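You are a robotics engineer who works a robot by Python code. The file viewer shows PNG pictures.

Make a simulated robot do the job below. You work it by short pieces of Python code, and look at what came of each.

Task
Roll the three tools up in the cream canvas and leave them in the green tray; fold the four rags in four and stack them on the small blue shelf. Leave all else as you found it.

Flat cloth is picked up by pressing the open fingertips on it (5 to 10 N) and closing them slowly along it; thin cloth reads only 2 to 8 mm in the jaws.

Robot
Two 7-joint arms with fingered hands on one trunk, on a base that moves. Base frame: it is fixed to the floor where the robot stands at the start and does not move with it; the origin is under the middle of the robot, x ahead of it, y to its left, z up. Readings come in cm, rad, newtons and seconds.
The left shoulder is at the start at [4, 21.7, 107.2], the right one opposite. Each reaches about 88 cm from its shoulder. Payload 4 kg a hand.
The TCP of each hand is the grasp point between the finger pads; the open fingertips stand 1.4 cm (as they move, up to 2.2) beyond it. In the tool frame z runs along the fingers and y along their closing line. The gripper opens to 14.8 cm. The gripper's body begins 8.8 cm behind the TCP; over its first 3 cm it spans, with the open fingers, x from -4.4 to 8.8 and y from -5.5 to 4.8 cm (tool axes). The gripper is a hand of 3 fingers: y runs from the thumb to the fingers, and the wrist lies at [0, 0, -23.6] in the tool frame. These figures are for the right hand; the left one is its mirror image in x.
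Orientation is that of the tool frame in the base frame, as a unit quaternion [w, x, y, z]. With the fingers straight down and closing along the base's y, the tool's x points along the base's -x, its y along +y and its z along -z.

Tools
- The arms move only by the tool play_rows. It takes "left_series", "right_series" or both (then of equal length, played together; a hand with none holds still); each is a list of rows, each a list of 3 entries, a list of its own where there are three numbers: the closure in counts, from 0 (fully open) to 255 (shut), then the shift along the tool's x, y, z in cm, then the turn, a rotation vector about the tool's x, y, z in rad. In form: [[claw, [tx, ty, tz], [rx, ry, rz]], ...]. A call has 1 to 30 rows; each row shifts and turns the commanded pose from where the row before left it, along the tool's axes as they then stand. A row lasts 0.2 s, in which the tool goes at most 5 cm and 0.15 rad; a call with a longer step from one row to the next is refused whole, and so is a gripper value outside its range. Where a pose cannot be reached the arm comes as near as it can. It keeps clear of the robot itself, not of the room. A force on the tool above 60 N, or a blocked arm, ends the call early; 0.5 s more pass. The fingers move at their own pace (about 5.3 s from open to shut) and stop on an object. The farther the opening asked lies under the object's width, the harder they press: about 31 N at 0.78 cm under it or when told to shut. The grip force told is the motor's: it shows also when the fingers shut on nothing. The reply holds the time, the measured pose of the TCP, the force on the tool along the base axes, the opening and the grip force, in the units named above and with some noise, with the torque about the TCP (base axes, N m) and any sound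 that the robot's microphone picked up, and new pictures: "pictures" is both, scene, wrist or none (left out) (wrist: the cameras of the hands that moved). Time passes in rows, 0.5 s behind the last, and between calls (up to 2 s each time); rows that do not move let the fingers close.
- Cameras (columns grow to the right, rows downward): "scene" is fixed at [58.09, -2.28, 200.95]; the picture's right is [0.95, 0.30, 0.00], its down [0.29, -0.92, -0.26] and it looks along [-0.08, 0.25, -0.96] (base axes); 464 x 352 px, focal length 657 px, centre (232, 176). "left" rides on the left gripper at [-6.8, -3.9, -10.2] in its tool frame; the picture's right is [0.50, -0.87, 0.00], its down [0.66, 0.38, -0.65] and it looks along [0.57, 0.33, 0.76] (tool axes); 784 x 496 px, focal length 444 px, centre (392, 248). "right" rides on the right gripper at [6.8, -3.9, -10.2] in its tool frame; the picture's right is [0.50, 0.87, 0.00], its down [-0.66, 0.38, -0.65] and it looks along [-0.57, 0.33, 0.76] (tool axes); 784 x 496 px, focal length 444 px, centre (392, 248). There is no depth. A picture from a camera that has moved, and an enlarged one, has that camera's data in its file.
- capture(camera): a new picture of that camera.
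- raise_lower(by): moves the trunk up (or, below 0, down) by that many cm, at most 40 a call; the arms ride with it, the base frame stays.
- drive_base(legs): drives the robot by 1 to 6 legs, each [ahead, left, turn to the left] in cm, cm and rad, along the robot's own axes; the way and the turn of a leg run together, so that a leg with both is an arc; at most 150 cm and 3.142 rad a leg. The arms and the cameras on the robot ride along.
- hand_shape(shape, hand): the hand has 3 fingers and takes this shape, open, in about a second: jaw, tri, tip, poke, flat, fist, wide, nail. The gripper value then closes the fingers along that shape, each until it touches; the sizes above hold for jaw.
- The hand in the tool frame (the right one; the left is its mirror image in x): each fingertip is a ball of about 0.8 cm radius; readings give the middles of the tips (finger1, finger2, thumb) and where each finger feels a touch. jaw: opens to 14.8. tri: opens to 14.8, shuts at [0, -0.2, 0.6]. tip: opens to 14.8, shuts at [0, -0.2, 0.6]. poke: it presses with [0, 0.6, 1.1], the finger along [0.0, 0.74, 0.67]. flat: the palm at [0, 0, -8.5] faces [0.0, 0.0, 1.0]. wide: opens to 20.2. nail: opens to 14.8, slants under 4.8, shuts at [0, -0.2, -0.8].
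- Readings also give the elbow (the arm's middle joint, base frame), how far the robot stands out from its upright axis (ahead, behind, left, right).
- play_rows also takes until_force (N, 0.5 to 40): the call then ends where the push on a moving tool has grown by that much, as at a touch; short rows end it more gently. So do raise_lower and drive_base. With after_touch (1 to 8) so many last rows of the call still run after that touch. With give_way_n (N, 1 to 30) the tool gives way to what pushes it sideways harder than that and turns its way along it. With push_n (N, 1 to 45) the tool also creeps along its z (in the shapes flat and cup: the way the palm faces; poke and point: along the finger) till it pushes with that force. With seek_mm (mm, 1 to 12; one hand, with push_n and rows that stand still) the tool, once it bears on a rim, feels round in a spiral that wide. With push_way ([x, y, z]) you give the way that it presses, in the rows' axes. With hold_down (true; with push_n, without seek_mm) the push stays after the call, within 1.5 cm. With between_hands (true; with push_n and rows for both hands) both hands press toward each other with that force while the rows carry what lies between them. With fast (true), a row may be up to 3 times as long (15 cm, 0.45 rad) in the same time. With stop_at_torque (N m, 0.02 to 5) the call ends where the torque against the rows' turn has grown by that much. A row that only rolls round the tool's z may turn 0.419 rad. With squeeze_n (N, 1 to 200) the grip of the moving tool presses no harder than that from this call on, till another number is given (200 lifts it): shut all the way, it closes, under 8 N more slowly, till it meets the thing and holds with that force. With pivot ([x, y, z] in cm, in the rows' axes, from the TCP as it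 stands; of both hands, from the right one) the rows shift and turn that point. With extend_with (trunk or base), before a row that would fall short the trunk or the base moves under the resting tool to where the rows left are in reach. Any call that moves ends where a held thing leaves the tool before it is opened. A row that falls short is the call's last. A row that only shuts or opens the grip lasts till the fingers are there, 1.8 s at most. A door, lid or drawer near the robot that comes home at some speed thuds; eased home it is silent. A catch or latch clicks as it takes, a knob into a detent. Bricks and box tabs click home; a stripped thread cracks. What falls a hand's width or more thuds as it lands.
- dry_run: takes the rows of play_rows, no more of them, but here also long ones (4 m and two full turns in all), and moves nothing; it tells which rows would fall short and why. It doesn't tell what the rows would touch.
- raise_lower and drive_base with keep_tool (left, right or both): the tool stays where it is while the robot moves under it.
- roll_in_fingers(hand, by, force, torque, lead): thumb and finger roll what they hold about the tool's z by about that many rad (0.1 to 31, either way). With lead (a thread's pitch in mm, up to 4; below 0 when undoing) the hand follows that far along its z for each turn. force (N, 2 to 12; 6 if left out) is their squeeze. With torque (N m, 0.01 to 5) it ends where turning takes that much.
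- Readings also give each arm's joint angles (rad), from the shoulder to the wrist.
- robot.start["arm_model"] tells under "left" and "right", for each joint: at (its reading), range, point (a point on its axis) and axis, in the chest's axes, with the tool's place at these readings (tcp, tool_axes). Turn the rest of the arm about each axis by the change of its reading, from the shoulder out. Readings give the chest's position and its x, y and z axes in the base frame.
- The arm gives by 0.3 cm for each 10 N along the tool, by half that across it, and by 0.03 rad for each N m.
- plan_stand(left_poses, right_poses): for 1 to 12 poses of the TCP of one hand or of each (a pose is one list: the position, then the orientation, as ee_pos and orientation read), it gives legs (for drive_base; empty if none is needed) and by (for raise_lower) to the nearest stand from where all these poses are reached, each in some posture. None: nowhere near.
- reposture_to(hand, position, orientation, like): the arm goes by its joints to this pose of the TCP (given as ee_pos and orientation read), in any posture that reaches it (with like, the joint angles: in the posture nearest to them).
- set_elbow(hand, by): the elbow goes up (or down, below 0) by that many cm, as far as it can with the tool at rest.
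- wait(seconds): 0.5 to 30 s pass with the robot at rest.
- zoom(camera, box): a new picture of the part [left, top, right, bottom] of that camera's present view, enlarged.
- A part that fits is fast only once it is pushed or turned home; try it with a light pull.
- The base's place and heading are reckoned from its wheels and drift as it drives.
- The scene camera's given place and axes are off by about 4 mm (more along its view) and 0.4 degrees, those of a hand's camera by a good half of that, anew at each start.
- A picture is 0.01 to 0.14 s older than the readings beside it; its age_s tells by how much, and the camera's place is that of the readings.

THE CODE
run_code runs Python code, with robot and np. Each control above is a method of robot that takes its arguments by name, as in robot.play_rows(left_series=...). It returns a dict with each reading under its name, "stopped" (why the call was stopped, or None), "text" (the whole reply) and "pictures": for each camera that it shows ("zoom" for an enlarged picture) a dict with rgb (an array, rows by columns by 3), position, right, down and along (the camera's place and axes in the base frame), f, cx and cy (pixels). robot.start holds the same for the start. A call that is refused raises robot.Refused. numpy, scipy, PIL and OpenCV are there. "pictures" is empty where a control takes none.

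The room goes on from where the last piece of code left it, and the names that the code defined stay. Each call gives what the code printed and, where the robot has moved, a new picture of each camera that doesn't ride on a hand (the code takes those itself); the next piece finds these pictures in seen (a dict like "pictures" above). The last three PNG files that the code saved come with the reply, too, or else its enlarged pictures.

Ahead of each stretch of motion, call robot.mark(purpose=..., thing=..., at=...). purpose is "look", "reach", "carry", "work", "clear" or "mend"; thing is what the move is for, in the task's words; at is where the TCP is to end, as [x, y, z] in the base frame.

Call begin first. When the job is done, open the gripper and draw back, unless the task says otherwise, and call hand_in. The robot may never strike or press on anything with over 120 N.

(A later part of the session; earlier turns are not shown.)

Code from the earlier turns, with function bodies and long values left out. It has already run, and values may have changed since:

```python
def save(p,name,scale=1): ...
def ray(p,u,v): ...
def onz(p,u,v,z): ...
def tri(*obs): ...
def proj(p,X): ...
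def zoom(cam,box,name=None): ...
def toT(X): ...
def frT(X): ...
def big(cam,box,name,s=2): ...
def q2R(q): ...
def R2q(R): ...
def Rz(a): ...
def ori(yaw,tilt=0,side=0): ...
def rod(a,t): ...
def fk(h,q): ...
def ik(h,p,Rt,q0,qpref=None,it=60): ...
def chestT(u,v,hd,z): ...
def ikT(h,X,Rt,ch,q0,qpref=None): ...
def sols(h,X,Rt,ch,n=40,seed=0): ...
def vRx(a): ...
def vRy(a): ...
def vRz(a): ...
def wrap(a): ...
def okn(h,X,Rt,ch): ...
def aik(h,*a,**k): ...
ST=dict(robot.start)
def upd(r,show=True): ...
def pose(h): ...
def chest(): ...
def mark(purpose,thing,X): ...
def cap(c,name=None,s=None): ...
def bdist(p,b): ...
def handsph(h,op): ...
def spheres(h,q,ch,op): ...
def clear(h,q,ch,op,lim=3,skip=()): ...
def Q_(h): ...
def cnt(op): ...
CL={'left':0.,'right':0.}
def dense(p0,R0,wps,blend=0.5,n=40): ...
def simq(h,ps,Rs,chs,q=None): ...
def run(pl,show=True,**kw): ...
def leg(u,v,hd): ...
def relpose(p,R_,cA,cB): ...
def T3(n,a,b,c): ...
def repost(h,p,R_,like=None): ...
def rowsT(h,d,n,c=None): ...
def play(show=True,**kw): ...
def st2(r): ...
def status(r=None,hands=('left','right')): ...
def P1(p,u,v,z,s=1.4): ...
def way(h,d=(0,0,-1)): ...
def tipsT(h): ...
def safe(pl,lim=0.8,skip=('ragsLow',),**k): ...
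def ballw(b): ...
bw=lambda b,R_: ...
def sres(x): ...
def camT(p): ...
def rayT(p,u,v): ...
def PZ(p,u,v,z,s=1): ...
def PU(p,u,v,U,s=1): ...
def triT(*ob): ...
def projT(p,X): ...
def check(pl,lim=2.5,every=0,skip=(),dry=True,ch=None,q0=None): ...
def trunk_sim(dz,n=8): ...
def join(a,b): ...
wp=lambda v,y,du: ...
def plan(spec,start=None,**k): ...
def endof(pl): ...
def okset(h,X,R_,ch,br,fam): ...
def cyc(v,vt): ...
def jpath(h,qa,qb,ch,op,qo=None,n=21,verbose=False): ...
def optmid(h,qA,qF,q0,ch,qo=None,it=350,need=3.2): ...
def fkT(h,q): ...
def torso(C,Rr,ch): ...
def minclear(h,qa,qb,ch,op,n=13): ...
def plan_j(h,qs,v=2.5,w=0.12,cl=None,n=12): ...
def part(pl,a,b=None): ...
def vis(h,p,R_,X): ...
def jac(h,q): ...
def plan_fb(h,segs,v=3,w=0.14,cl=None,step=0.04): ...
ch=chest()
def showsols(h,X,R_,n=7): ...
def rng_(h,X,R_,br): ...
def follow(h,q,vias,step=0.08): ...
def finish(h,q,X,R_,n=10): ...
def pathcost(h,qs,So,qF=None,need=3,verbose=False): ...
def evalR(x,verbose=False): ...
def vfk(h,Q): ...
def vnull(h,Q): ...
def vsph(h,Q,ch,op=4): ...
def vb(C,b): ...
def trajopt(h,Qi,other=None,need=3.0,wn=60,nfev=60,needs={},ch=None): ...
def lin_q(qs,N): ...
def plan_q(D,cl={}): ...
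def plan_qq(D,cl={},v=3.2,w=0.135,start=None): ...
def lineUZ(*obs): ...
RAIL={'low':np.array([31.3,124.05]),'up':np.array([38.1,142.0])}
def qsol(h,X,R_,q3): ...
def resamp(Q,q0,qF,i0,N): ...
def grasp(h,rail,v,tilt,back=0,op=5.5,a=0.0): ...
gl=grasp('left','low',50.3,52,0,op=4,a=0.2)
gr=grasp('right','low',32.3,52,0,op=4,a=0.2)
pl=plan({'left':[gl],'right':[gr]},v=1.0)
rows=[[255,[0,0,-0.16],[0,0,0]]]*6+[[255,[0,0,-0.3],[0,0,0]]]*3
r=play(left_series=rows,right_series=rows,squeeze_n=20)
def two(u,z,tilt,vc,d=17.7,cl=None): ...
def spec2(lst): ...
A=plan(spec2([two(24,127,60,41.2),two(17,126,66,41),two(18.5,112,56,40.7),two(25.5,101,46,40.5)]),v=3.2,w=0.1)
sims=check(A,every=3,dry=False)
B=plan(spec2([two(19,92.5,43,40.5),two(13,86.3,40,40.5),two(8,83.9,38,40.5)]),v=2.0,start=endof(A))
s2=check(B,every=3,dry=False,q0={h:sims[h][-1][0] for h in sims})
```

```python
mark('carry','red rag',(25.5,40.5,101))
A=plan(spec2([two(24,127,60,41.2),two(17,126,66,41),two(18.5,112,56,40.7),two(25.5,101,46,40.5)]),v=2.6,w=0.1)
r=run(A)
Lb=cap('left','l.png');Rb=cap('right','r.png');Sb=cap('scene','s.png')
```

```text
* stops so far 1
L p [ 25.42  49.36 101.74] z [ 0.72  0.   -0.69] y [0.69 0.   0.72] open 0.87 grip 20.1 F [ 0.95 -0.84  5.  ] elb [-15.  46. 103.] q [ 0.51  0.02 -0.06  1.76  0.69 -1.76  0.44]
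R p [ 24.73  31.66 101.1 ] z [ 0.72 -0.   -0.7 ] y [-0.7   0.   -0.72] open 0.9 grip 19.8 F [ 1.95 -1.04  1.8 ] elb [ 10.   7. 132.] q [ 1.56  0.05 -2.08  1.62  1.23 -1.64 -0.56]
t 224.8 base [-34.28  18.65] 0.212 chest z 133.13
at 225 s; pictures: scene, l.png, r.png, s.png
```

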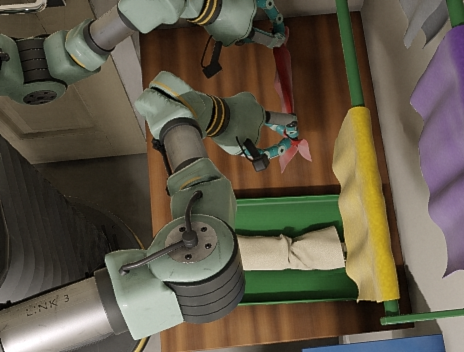

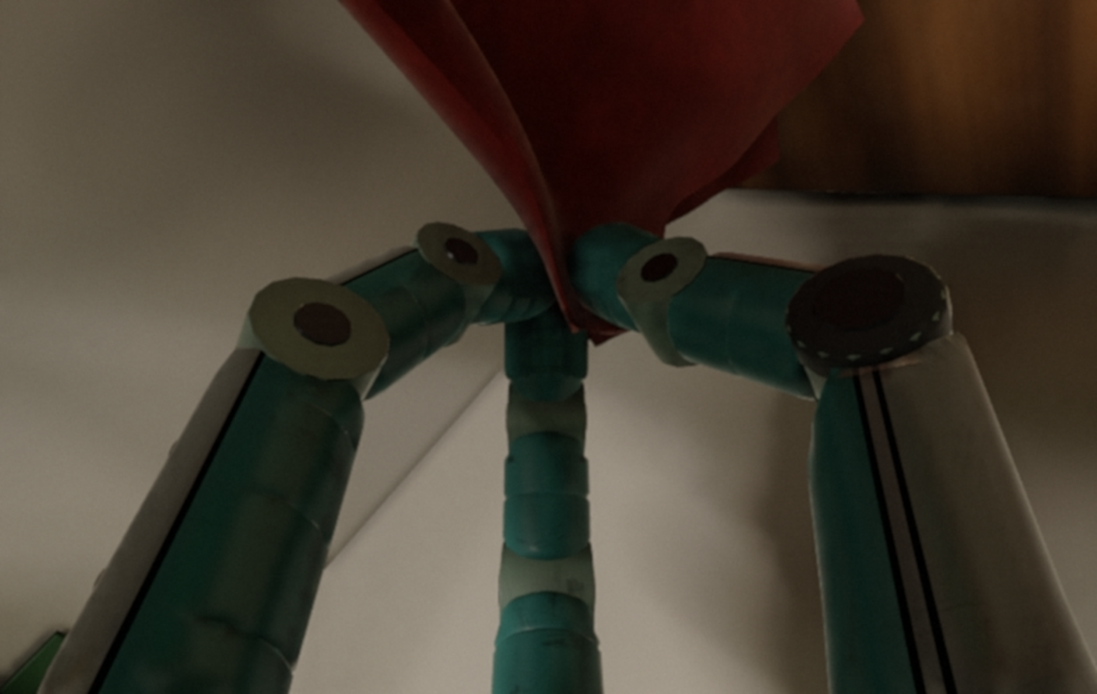

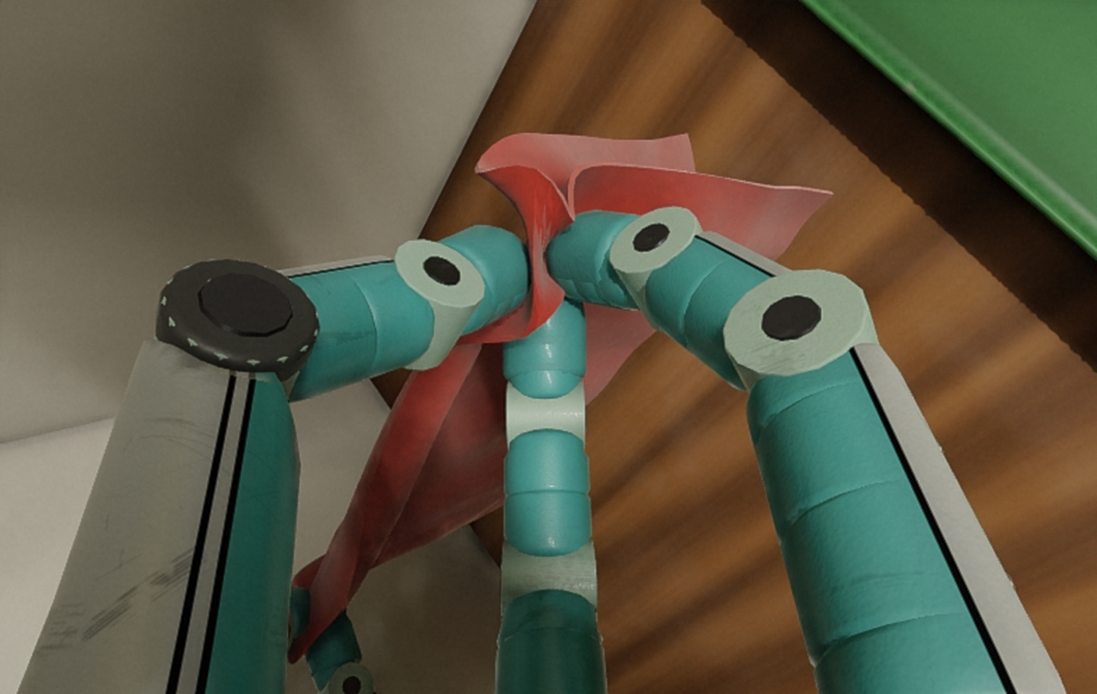

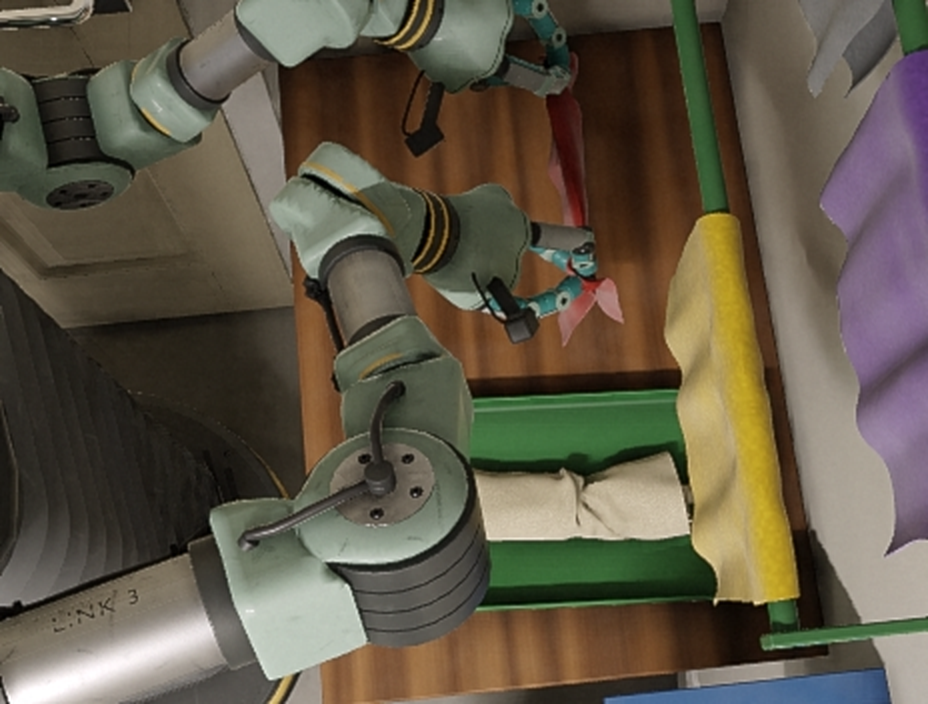

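```python
print('front',triT((Rb,832,193,1.4),(Sb,565,346,2)),'back',triT((Rb,688,134,1.4),(Sb,623,323,2)))
print('L front',PZ(Lb,862,22,87,1.4),'L back',PZ(Lb,779,160,87,1.4))
B=plan(spec2([two(19,92.5,43,40.5),two(13,86.3,40,40.5),two(8,83.9,38,40.5)]),v=2.0)
s2=check(B,every=0,dry=False)
print([B['left']['ps'][i] for i in (6,7,8,-1)])
for h in B:
    C,Rr,N_,p,R_=spheres(h,s2[h][-1][0],ch,0.9);print(h,[(n,round(c[2]-r_-82.05,1)) for c,r_,n in zip(C,Rr,N_)][:10])
```

```text
front (array([24.25, 28.05, 90.97]), [0.03, 0.03]) back (array([29.75, 29.93, 89.64]), [0.07, 0.07])
L front [26.53 51.79 87.  ] L back [31.09 56.84 87.  ]
left 14 rows; end q [-0.01  0.13 -0.06  1.93  0.63 -1.48  0.32] elb [-33.48  46.04  96.93] maxerr 0.01 close: {}
right 14 rows; end q [ 1.19 -0.11 -2.24  1.65  1.13 -1.8  -0.18] elb [  4.91  11.82 118.09] maxerr 0.01 close: {}
arm-arm (4.1, 'cam', 'body', 2)
[array([19.03, 49.35, 93.5 ]), array([17.78, 49.35, 92.07]), array([16.48, 49.35, 90.67]), array([ 8.04, 49.35, 84.66])]
left [('tip', np.float64(1.8)), ('tip', np.float64(1.8)), ('tip', np.float64(0.6)), ('fing', np.float64(5.5)), ('fing', np.float64(5.5)), ('fing', np.float64(2.6)), ('body', np.float64(7.1)), ('body', np.float64(11.5)), ('wrist', np.float64(15.5)), ('cam', np.float64(6.7))]
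right [('tip', np.float64(0.4)), ('tip', np.float64(0.4)), ('tip', np.float64(1.5)), ('fing', np.float64(2.9)), ('fing', np.float64(2.9)), ('fing', np.float64(5.8)), ('body', np.float64(6.5)), ('body', np.float64(10.9)), ('wrist', np.float64(14.9)), ('cam', np.float64(10.9))]
at 225 s; pictures: none, as the robot has not moved
```

```python
mark('carry','red rag',(8,40.5,84))
r=run(part(B,0,7))
if not r['stopped'] and toT(ST['left_elbow'])[1]<48.3:
    r=run(part(B,7))
Lb=cap('left','l.png');Rb=cap('right','r.png');Sb=cap('scene','s.png')
```

```text
* stops so far 1
L p [17.76 49.36 92.12] z [ 0.67  0.   -0.74] y [0.74 0.   0.67] open 0.87 grip 19.7 F [ 0.55 -1.    3.5 ] elb [-24.  46.  99.] q [ 0.25  0.07 -0.07  1.84  0.65 -1.62  0.38]
R p [17.01 31.62 91.41] z [ 0.68  0.   -0.74] y [-0.74 -0.   -0.68] open 0.9 grip 20.2 F [ 2.03 -0.86  2.4 ] elb [  8.   9. 124.] q [ 1.37 -0.02 -2.16  1.65  1.14 -1.72 -0.36]
t 226.9 base [-34.29  18.66] 0.212 chest z 133.13
  * stops so far 1
L p [ 7.99 49.37 84.73] z [ 0.61 -0.   -0.79] y [0.79 0.   0.61] open 0.87 grip 19.7 F [ 0.65 -1.04  3.1 ] elb [-34.  46.  97.] q [-0.02  0.12 -0.05  1.94  0.63 -1.49  0.32]
R p [ 7.23 31.63 84.09] z [ 0.62  0.   -0.79] y [-0.79 -0.   -0.62] open 0.9 grip 20.0 F [ 1.56 -0.66  3.  ] elb [  5.  11. 117.] q [ 1.15 -0.07 -2.17  1.66  1.1  -1.87 -0.2 ]
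t 228.9 base [-34.28  18.65] 0.212 chest z 133.17
at 229 s; pictures: scene, l.png, r.png, s.png
```

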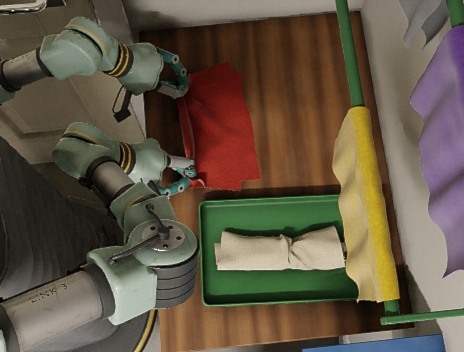

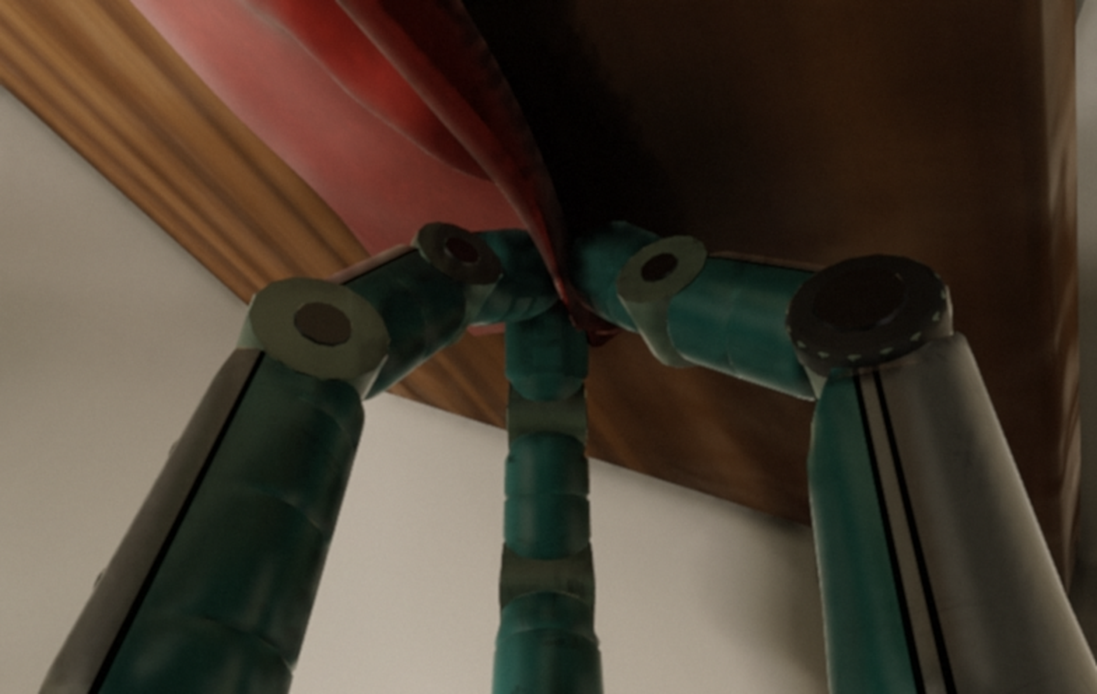

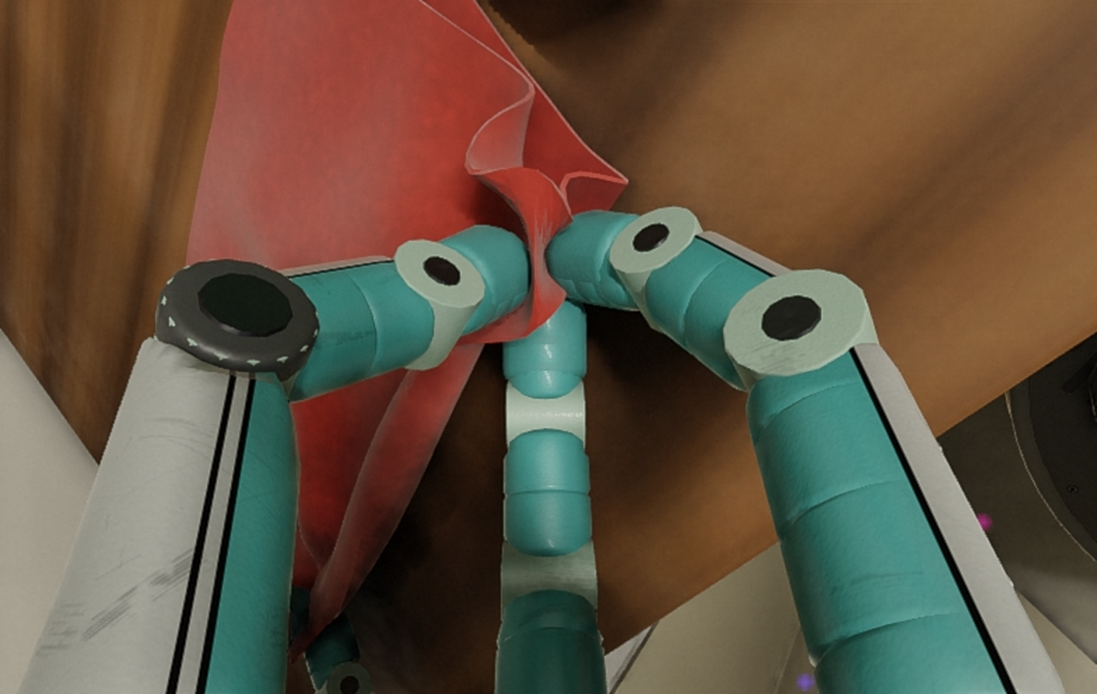

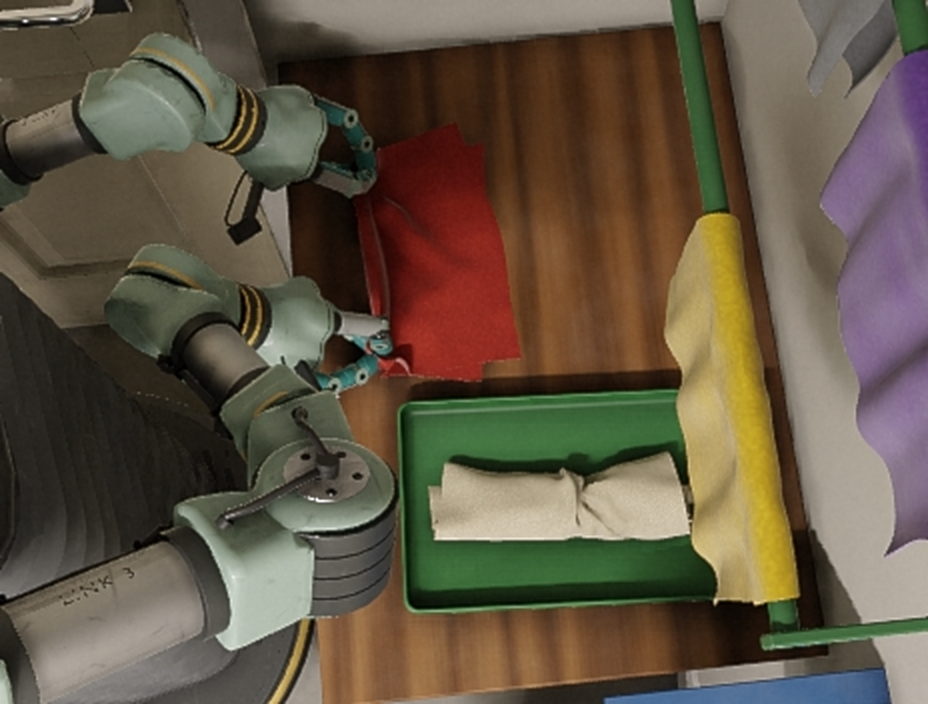

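```python
Zb=big('scene',[150,45,290,205],'a.png',2)
for px,py in [(482,381),(457,124),(521,357),(484,144),(357,205),(380,370),(378,152)]: print(PZ(Sb,px,py,82.3,2))
```

```text
[17.11 27.88 82.3 ]
[17.41 54.08 82.3 ]
[20.98 29.81 82.3 ]
[19.83 51.68 82.3 ]
[ 6.94 46.57 82.3 ]
[ 7.76 29.9  82.3 ]
[ 9.43 51.89 82.3 ]
at 229 s; pictures: a.png
```

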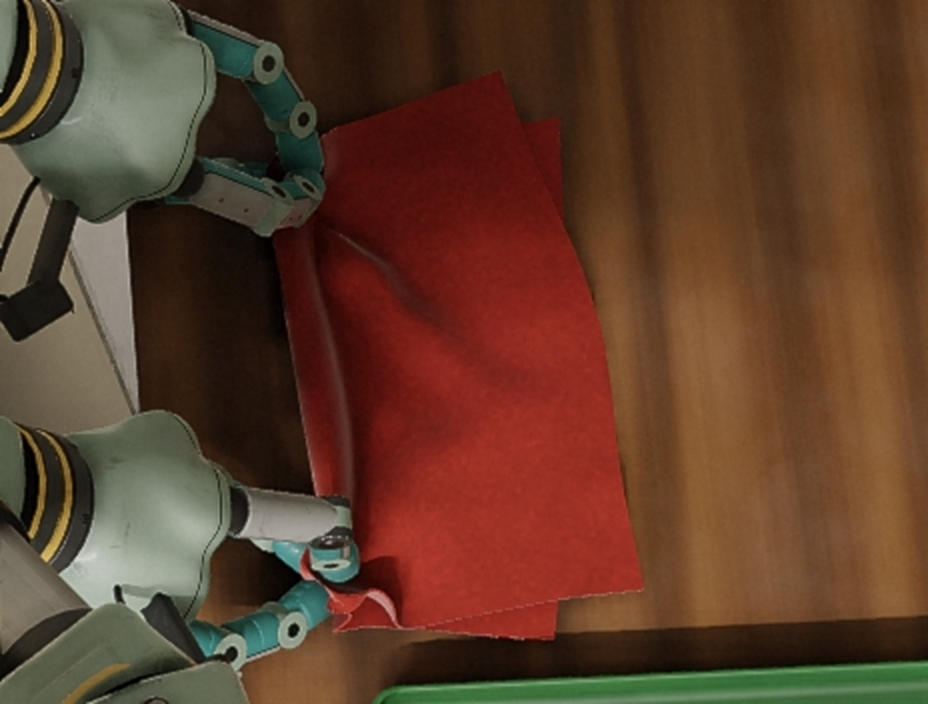

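```python
C_=PZ(Zb,643,590,82.25,2);Cl=PZ(Zb,500,71,82.25,2);Br=PZ(Zb,554,638,82.2,2);Bl=PZ(Zb,559,118,82.2,2);Cm=PZ(Zb,620,440,82.25,2);print(C_,Cl,Br,Bl,Cm)
t_=(Cm-C_)[:2];t_/=np.linalg.norm(t_);n_=np.array([t_[1],-t_[0]]);yaw=180+np.degrees(np.arctan2(n_[1],n_[0]));print(yaw)
op=2.5;Rr=(op+1.6)/2
P=C_[:2]+2.3*t_-(2.5-Rr/2)*n_;print(P)
p0,R0=pose('right')
mark('mend','red rag',(*P,85))
plo=[[cnt(op),[0,0,-0.15],[0,0,0]]]*3
r=play(right_series=plo,show=False)
p0,R0=pose('right')
pl=plan({'right':[(p0+[-1.9,0,2.3],R0),(np.array([9,31.8,90]),ori(182,25)),(np.array([P[0]-1,P[1],88.5]),ori(yaw,3)),(np.array([*P,85]),ori(yaw,0))]},v=2.2,w=0.12)
if safe(pl,dry=False): r=run(pl)
Rb=cap('right','r.png');Zb2=big('scene',[150,45,290,205],'a.png',2)
```

```text
[21.01 29.71 82.25] [17.37 54.29 82.25] [17.02 28.01 82.2 ] [19.76 51.77 82.2 ] [20.78 36.47 82.25]
181.92193701231875
[19.45 31.96]
right 11 rows; end q [ 1.19 -0.03 -1.74  0.82  1.79 -1.42 -1.63] elb [  5.92   9.91 119.14] maxerr 0.01 close: {}
arm-arm (4.2, 'cam', 'body', 0)
SAFE
  * stops so far 1
L p [ 7.96 49.35 84.7 ] z [ 0.61  0.   -0.79] y [ 0.79 -0.    0.61] open 0.87 grip 19.8 F [0.72 0.67 2.5 ] elb [-34.  46.  97.] q [-0.02  0.12 -0.05  1.95  0.63 -1.5   0.32]
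R p [19.48 31.97 85.01] z [-0. -0. -1.] y [-1.   -0.03  0.  ] open 2.51 grip 0.0 F [-0.21 -0.24  0.9 ] elb [  6.   9. 119.] q [ 1.18 -0.01 -1.72  0.87  1.76 -1.44 -1.59]
t 232.8 base [-34.28  18.65] 0.212 chest z 133.16
at 233 s; pictures: scene, r.png, a.png
```

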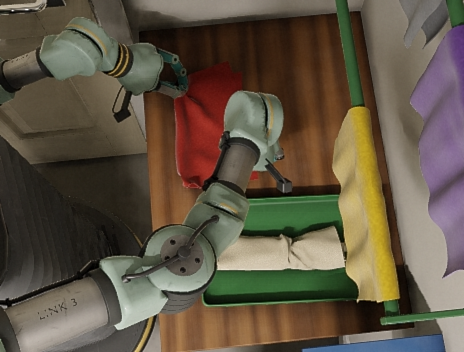

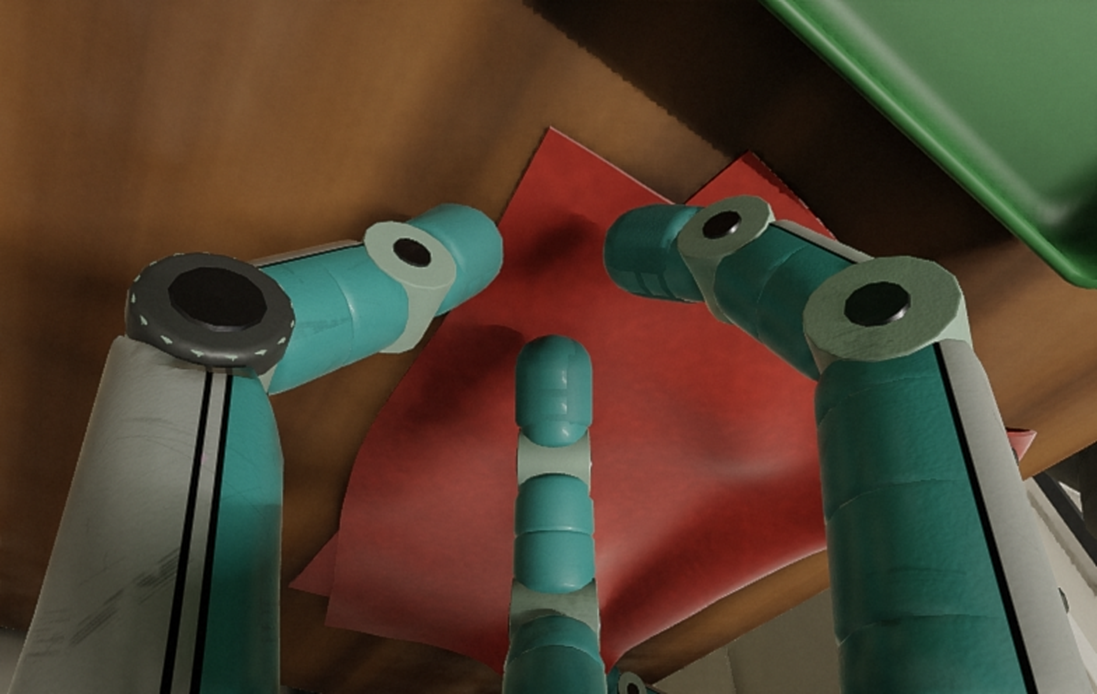

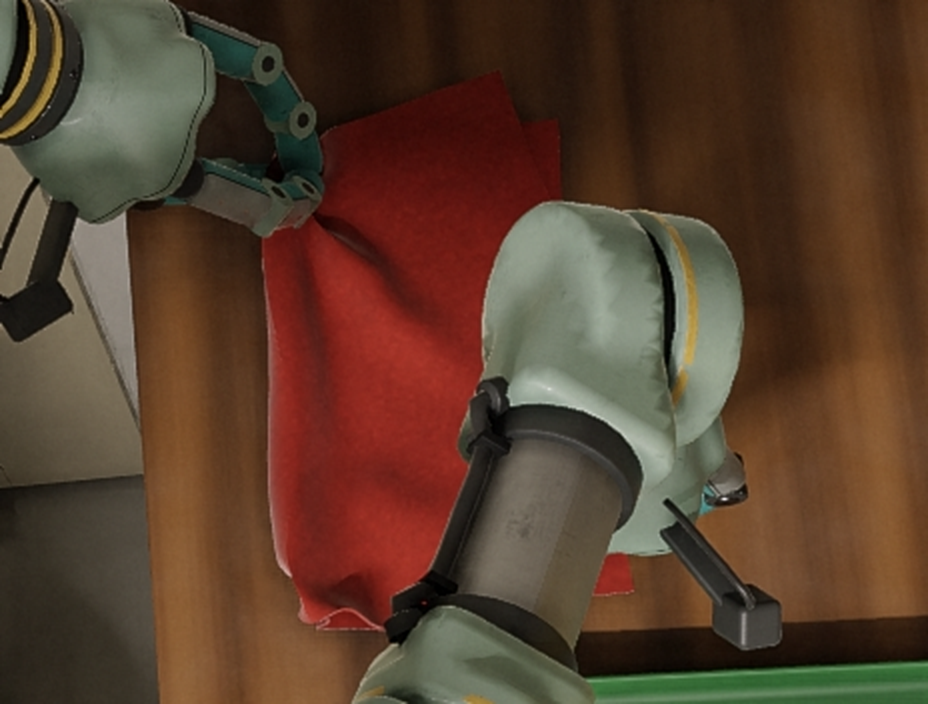

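```python
for px,py in [(551,126),(750,152),(385,405),(500,218),(685,203),(290,585),(326,625)]: print(PZ(Rb,px,py,82.2,1.4))
for px,py in [(633,591),(316,629),(300,620),(268,480),(263,240)]: print('s',PZ(Zb2,px,py,82.4,2))
print(tipsT('right'))
```

```text
[20.89 29.55 82.2 ]
[16.9  27.76 82.2 ]
[20.67 39.38 82.2 ]
[20.76 32.03 82.2 ]
[17.31 29.45 82.2 ]
[19.98 51.49 82.2 ]
[17.56 54.17 82.2 ]
s [20.57 29.67 82.4 ]
s [ 7.05 29.38 82.4 ]
s [ 6.4  29.84 82.4 ]
s [ 5.54 36.17 82.4 ]
s [ 6.19 47.22 82.4 ]
[[18.49 30.24 84.49]
 [18.4  33.8  84.42]
 [21.57 32.01 84.47]]
at 233 s; pictures: none, as the robot has not moved
```

```python
def pinch(h,dxy,shift,z0=84.1,push=6,sq=20,n=6):
    p,R_=pose(h);d=np.array([dxy[0],dxy[1],z0-p[2]]);c=int(round(CL[h]))
    rows=rowsT(h,d,max(1,int(np.ceil(np.linalg.norm(d)/1.2))))+[[c,[0,0,0.45],[0,0,0]]]*2+[[c,[0,0,0],[0,0,0]]]*2
    if len(rows)>4: r=play(show=False,**{h+'_series':rows[:-4]})
    r=play(show=False,push_n=push,**{h+'_series':rows[-4:]});status(r,(h,))
    cs=np.linspace(c,255,n+1)[1:]
    r=play(show=False,push_n=push,squeeze_n=sq,**{h+'_series':[[int(round(k)),[0,shift/n,0],[0,0,0]] for k in cs]+[[255,[0,0,0],[0,0,0]]]*2});status(r,(h,));return r
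mark('mend','red rag',(18.7,31.85,83.5))
r=pinch('right',(-0.2,-0.1),0.6)
Rb=cap('right','r.png')
```

```text
* left_mean force [0.49, 0.91, 2.49]
  * right_mean force [-0.14, -0.25, 5.98]
  * stops so far 1
R p [19.22 31.95 83.63] z [ 0.  0. -1.] y [-1.   -0.03 -0.  ] open 2.54 grip 0.1 F [ 0.03 -0.45  5.9 ] elb [  6.  10. 118.] q [ 1.16 -0.02 -1.72  0.83  1.74 -1.42 -1.62]
t 234.5 base [-34.29  18.66] 0.212 chest z 133.17
  * left_mean force [0.53, 0.9, 2.57]
  * right_mean force [0.98, 0.17, 9.29]
  * stops so far 1
R p [18.81 31.86 83.74] z [ 0.01 -0.   -1.  ] y [-1.   -0.03 -0.01] open 0.0 grip 19.5 F [ 0.88 -0.48  8.2 ] elb [  6.   9. 118.] q [ 1.16 -0.01 -1.72  0.87  1.73 -1.42 -1.59]
t 236.8 base [-34.29  18.66] 0.212 chest z 133.17
at 237 s; pictures: scene, r.png
```

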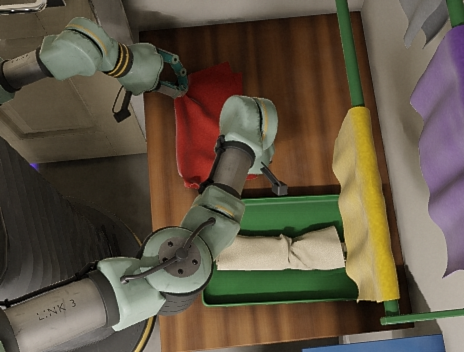

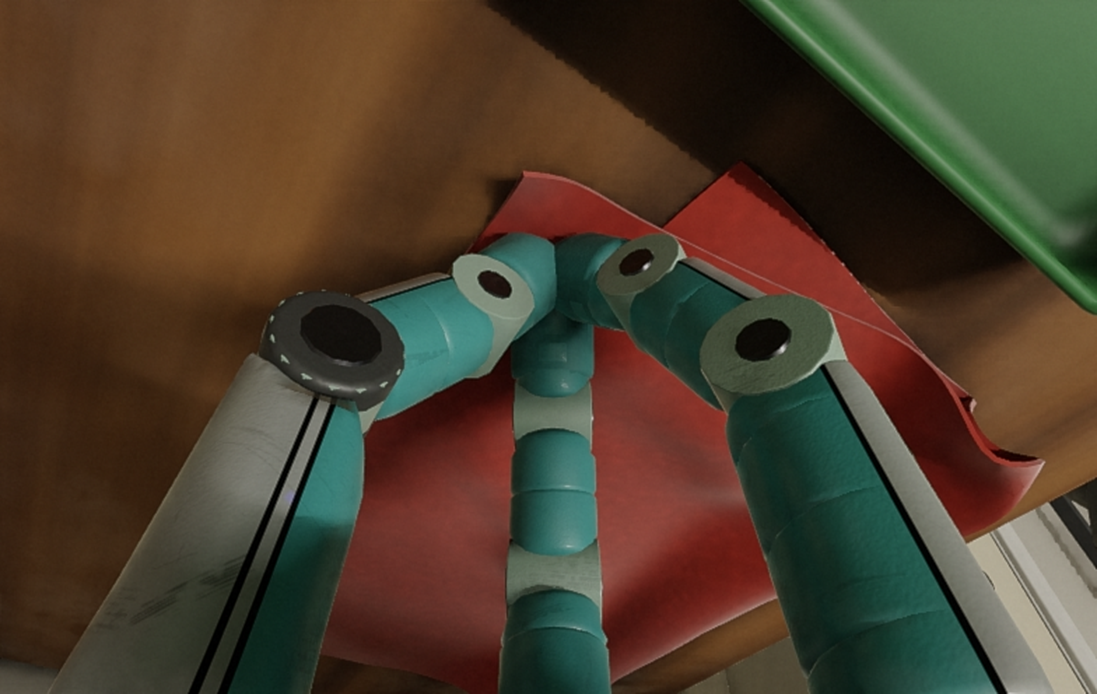

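```python
print(PZ(Rb,523,172,82.3,1.4),PZ(Rb,741,162,82.2,1.4))
mark('mend','red rag',(17.5,31.3,86.5))
r=play(right_series=rowsT('right',(-0.2,0,1.0),2)+rowsT('right',(-1.1,-0.5,2.0),2),show=False);status(r,('right',))
Rb=cap('right','r.png')
```

```text
[20.51 30.07 82.3 ] [16.92 27.65 82.2 ]
  * stops so far 1
R p [17.36 31.3  86.33] z [ 0. -0. -1.] y [-1.   -0.03 -0.  ] open 0.0 grip 3.3 F [ 0.01 -0.22  0.5 ] elb [  7.   7. 120.] q [ 1.21  0.06 -1.74  1.08  1.75 -1.48 -1.44]
t 238.3 base [-34.29  18.66] 0.212 chest z 133.16
at 238 s; pictures: scene, r.png
```

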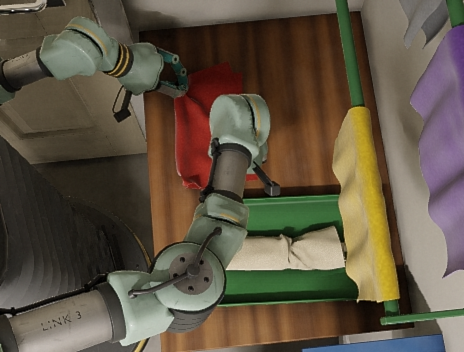

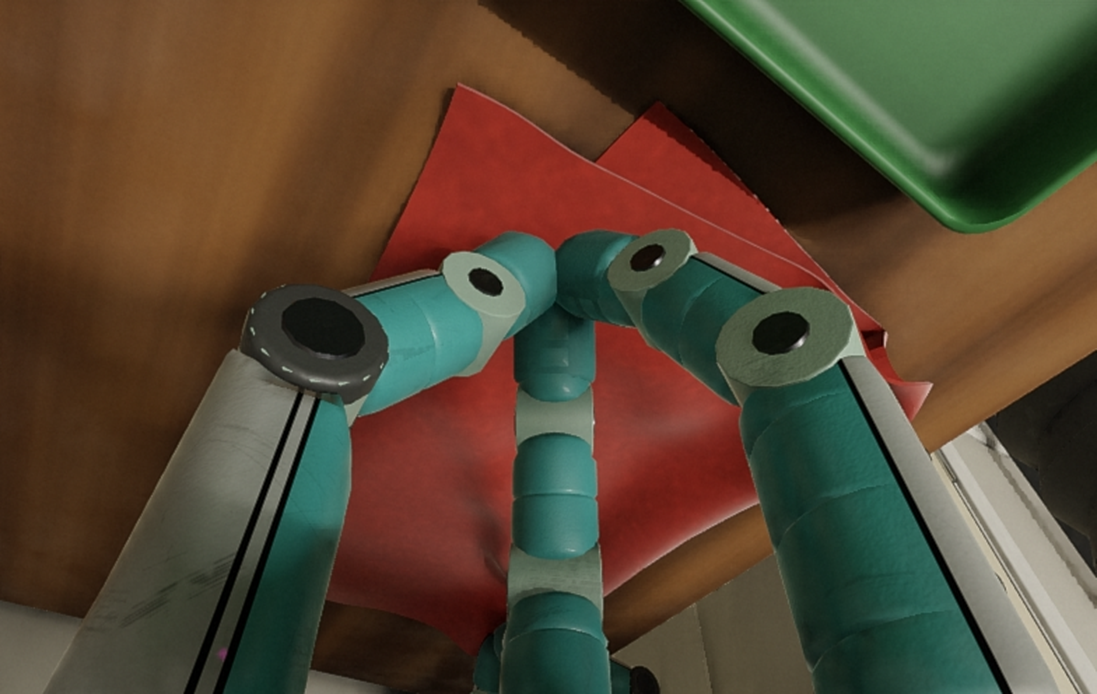

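```python
print(PZ(Rb,458,83,82.3,1.4),PZ(Rb,659,101,82.2,1.4))
p0,R0=pose('right')
mark('mend','red rag',(7.2,32,83.7))
pl=plan({'right':[(np.array([11.5,32,86]),R0),(np.array([10.4,32.2,84.1]),R0)]},v=2.2)
r=run(pl,show=False)
r=play(right_series=[[255,[0,0,0.25],[0,0,0]]]*2+[[255,[0,0,0],[0,0,0]]]*1+rowsT('right',(-1.6,-0.1,0),4),push_n=2.5,show=False);status(r,('right',))
Rb=cap('right','r.png');Zb2=big('scene',[150,45,290,205],'a.png',2)
```

```text
[20.79 29.53 82.3 ] [16.73 27.53 82.2 ]
  * stops so far 1
R p [ 8.8  32.12 83.84] z [ 0. -0. -1.] y [-1.   -0.03 -0.  ] open 0.0 grip 20.3 F [0.45 0.03 1.6 ] elb [  7.   6. 118.] q [ 1.16  0.07 -1.82  1.35  1.62 -1.46 -1.14]
t 242.0 base [-34.28  18.65] 0.212 chest z 133.16
at 243 s; pictures: scene, r.png, a.png
```

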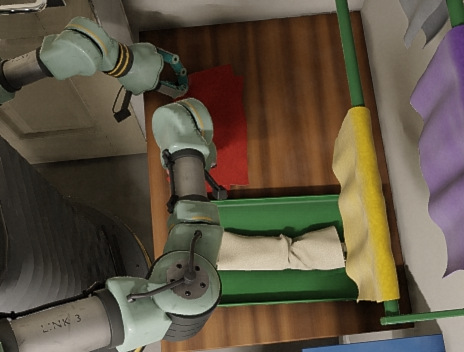

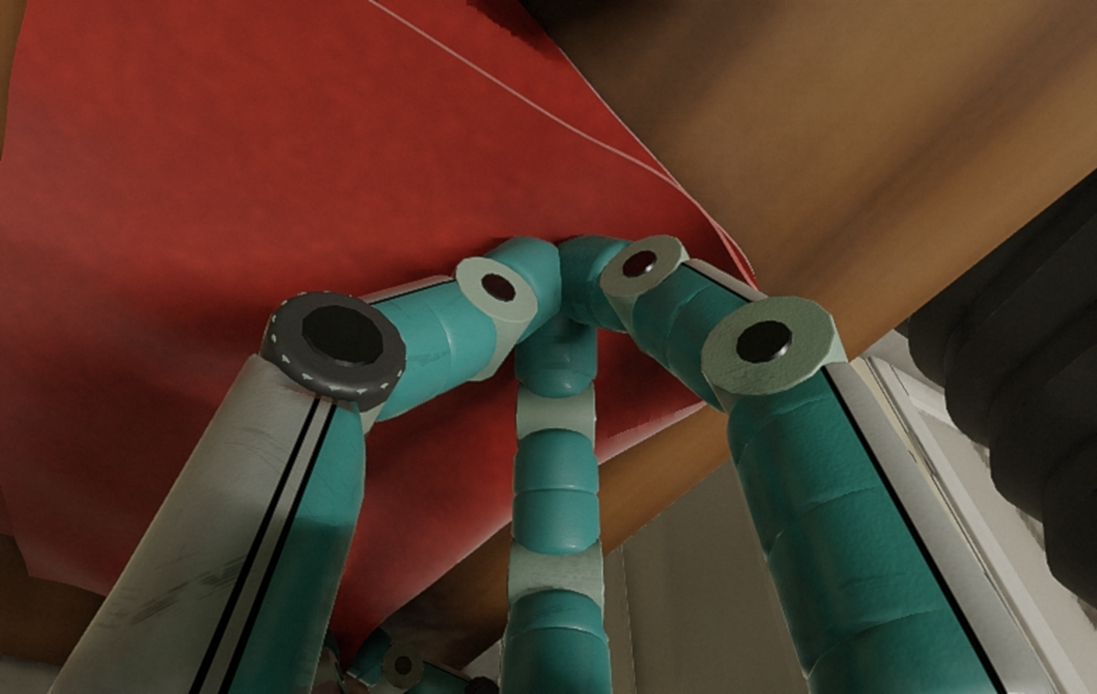

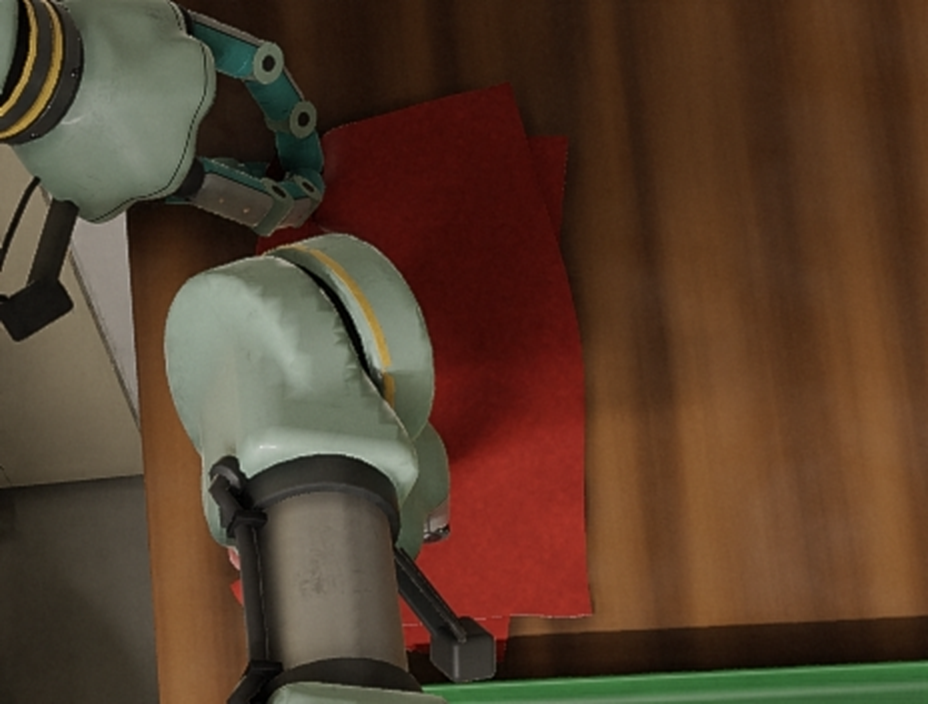

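```python
Zc=big('scene',[205,160,265,205],'b.png',2)
C_=PZ(Zb2,591,614,82.25,2);Cm=PZ(Zb2,584,480,82.25,2);Cl=PZ(Zb2,508,83,82.25,2);Bl=PZ(Zb2,568,137,82.2,2);print(C_,Cm,Cl,Bl,PZ(Zb2,511,616,82.2,2),PZ(Zb2,503,660,82.2,2))
t_=(Cm-C_)[:2];t_/=np.linalg.norm(t_);n_=np.array([t_[1],-t_[0]]);yaw=np.degrees(np.arctan2(n_[1],n_[0]));print(yaw)
op=3.9;Rr=(op+1.6)/2
P=C_[:2]+(0.87*Rr+0.55)*t_-(0.45+Rr/2)*n_;print(P)
p0,R0=pose('right')
pl=plan({'right':[(p0+[0.5,0,1.8],ori(170,0),cnt(op)),(np.array([13,32,87.5]),ori(90,0)),(np.array([P[0]-0.3,P[1],86]),ori(yaw+10,0)),(np.array([*P,84.9]),ori(yaw,0))]},v=1.8,w=0.38)
print([np.round(rw[2],2) for rw in pl['right']['rows']])
safe(pl,dry=False)
```

```text
[18.69 28.88 82.25] [19.04 34.84 82.25] [17.66 53.67 82.25] [20.06 50.82 82.2 ] [15.31 29.16 82.2 ] [14.78 27.28 82.2 ]
-3.3321725333042638
[17.04 31.93]
[array([-0.  , -0.  ,  0.09]), array([-0.  , -0.  ,  0.22]), array([0.  , 0.  , 0.36]), array([0.  , 0.  , 0.36]), array([0.  , 0.  , 0.36]), array([0.  , 0.  , 0.36]), array([0.  , 0.  , 0.36]), array([0.  , 0.  , 0.36]), array([0.  , 0.  , 0.36]), array([0.  , 0.  , 0.29]), array([0.  , 0.  , 0.13])]
right 11 rows; end q [ 1.25 -0.01 -1.92  0.98  1.85 -1.31  1.7 ] elb [  6.98   9.04 120.97] maxerr 0.02 close: {}
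arm-arm (8.2, 'fing', 'fing', 2)
SAFE
at 245 s; pictures: b.png
```

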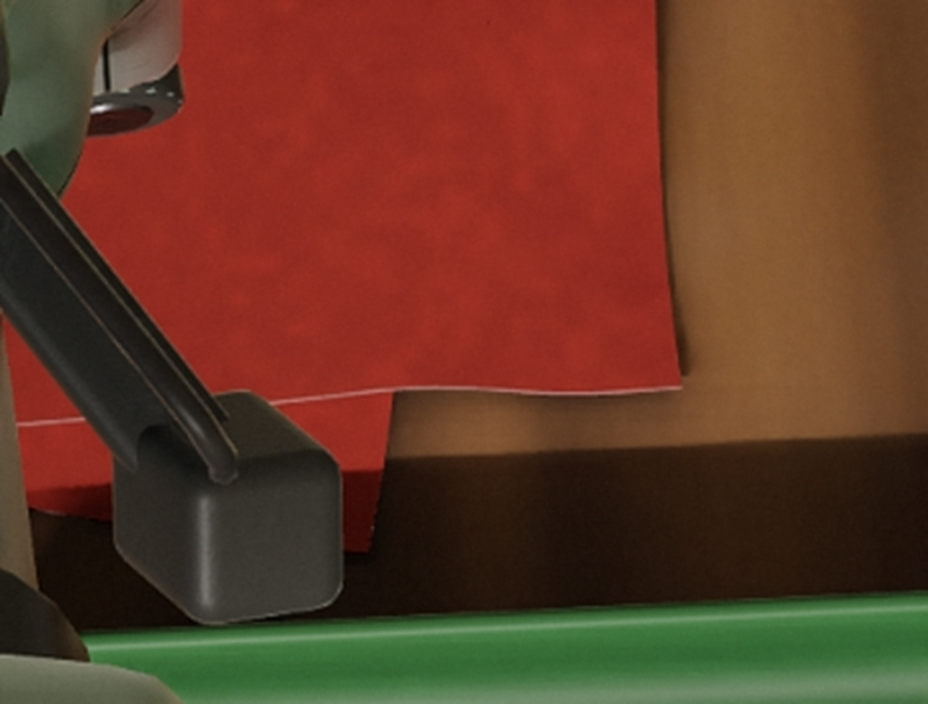

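```python
def clean(pl):
    for d in pl.values():
        for rw in d['rows']:
            if abs(rw[2][2])>0.148 and np.hypot(rw[2][0],rw[2][1])<0.01: rw[2][0]=rw[2][1]=0.0
    return pl
print(PZ(Zc,682,387,82.35,2),PZ(Zc,370,552,82.2,2))
mark('mend','red rag',(*P,84.9))
try: r=run(clean(pl))
except robot.Refused as e: print('refused',e)
Rb=cap('right','r.png');print(tipsT('right'))
```

```text
[18.73 28.81 82.35] [14.78 27.19 82.2 ]
refused row 2 steps farther than a row can; nothing moved
[[ 8.47 31.6  83.02]
 [ 8.4  32.65 83.11]
 [ 9.25 32.09 83.11]]
at 245 s; pictures: scene, r.png
```

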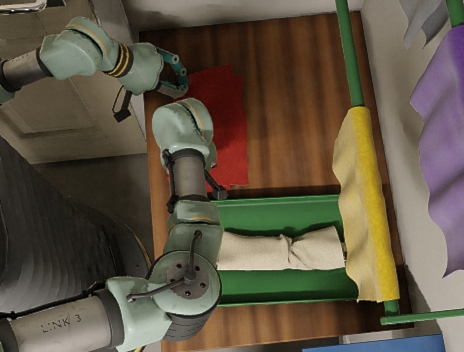

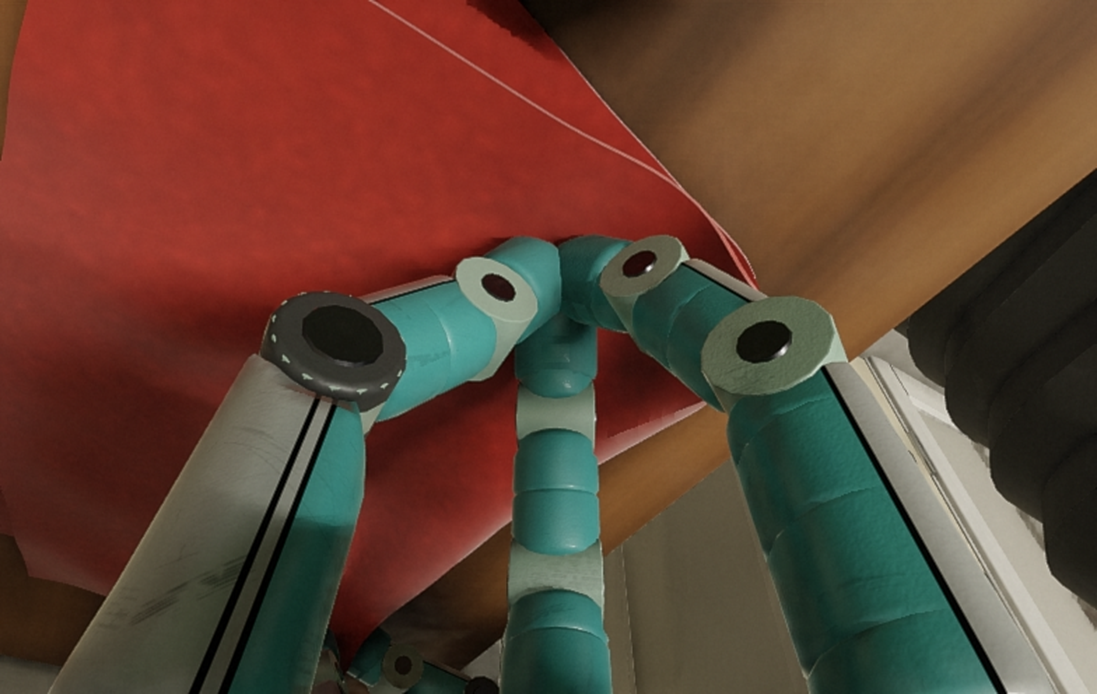

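```python
pl=plan({'right':[(p0+[0.1,0,1.5],ori(178,0)),(np.array([12.5,32,87]),ori(100,0),cnt(op)),(np.array([P[0]-0.5,P[1],86]),ori(yaw+25,0)),(np.array([*P,84.9]),ori(yaw,0))]},v=1.2,w=0.147)
r=run(pl)
Rb=cap('right','r.png');print(tipsT('right'))
```

```text
* stops so far 1
L p [ 7.98 49.37 84.73] z [ 0.61  0.   -0.79] y [ 0.79 -0.    0.61] open 0.87 grip 19.9 F [1.1  0.29 2.7 ] elb [-34.  46.  97.] q [-0.02  0.12 -0.05  1.95  0.63 -1.5   0.32]
R p [17.03 31.93 84.82] z [-0. -0. -1.] y [ 1.   -0.06 -0.  ] open 3.81 grip 0.0 F [-0.41  0.06  1.6 ] elb [  7.   9. 121.] q [ 1.25  0.01 -1.9   1.01  1.83 -1.33  1.73]
t 252.4 base [-34.28  18.65] 0.212 chest z 133.23
[[18.54 34.26 84.19]
 [18.26 29.51 84.22]
 [14.22 32.09 84.18]]
at 252 s; pictures: scene, r.png
```

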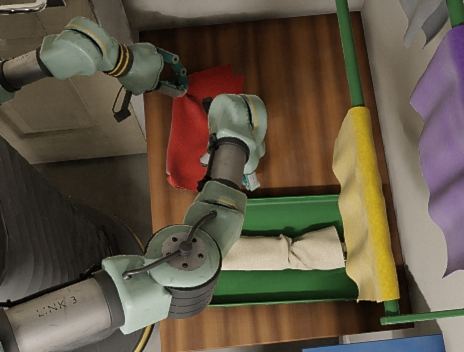

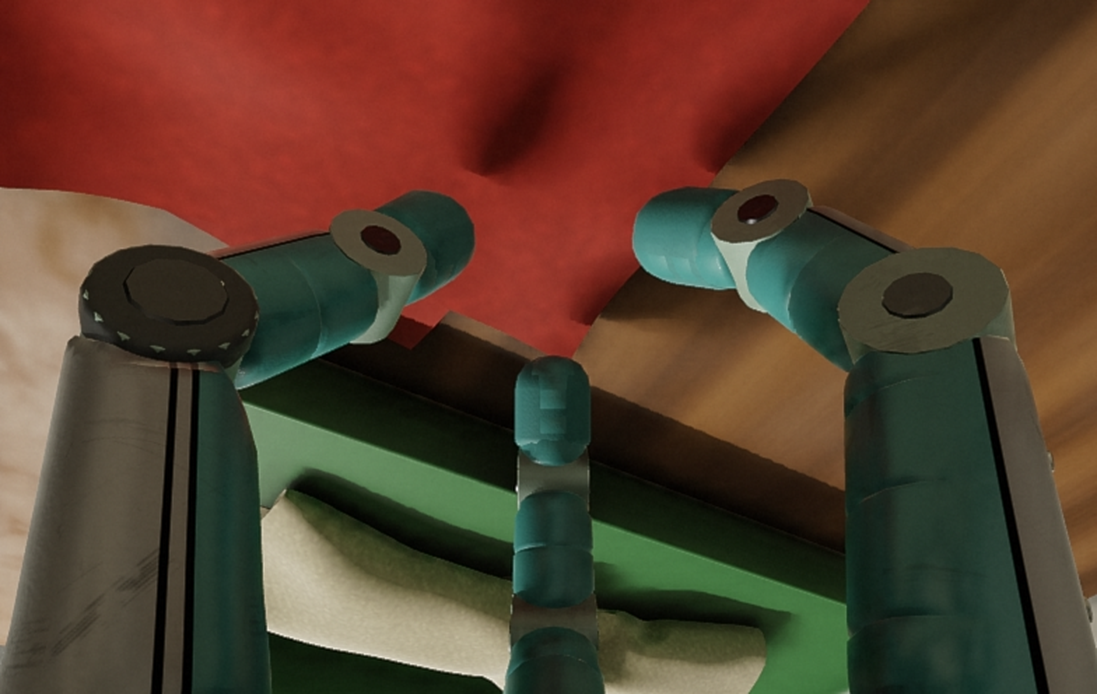

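```python
for px,py in [(568,362),(600,316),(716,178),(870,0),(412,348),(449,312)]: print(PZ(Rb,px,py,82.3,1.4))
```

```text
[19.12 28.86 82.3 ]
[19.1  30.66 82.3 ]
[19.46 35.13 82.3 ]
[19.85 39.21 82.3 ]
[15.11 27.41 82.3 ]
[15.56 29.02 82.3 ]
at 252 s; pictures: none, as the robot has not moved
```

```python
mark('mend','red rag',(15.4,32,83.6))
r=pinch('right',(0.15,0.0),-1.75,z0=84.2,push=7,n=8)
Rb=cap('right','r.png');print(ST['right_fingertips'])
```

```text
* left_mean force [0.53, 0.47, 2.84]
  * right_mean force [0.1, -1.14, 8.18]
  * stops so far 1
R p [17.23 32.03 83.59] z [-0. -0. -1.] y [ 1.   -0.05 -0.  ] open 3.88 grip 0.0 F [-0.13 -0.81  6.5 ] elb [  7.   9. 120.] q [ 1.22 -0.01 -1.89  0.95  1.82 -1.32  1.68]
t 254.6 base [-34.29  18.66] 0.212 chest z 133.23
  * left_mean force [0.52, 0.48, 2.85]
  * right_mean force [1.41, 0.39, 6.75]
  * stops so far 1
R p [15.61 32.05 83.48] z [ 0. -0. -1.] y [ 1.   -0.05  0.  ] open 1.52 grip 20.0 F [1.56 0.1  7.  ] elb [  7.   9. 120.] q [ 1.23  0.01 -1.92  1.04  1.78 -1.31  1.77]
t 256.8 base [-34.28  18.65] 0.212 chest z 133.23
[[0.53, 0.4, 0.14], [-0.36, 0.31, -0.01], [0.09, -1.05, 0.47]]
at 257 s; pictures: scene, r.png
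```

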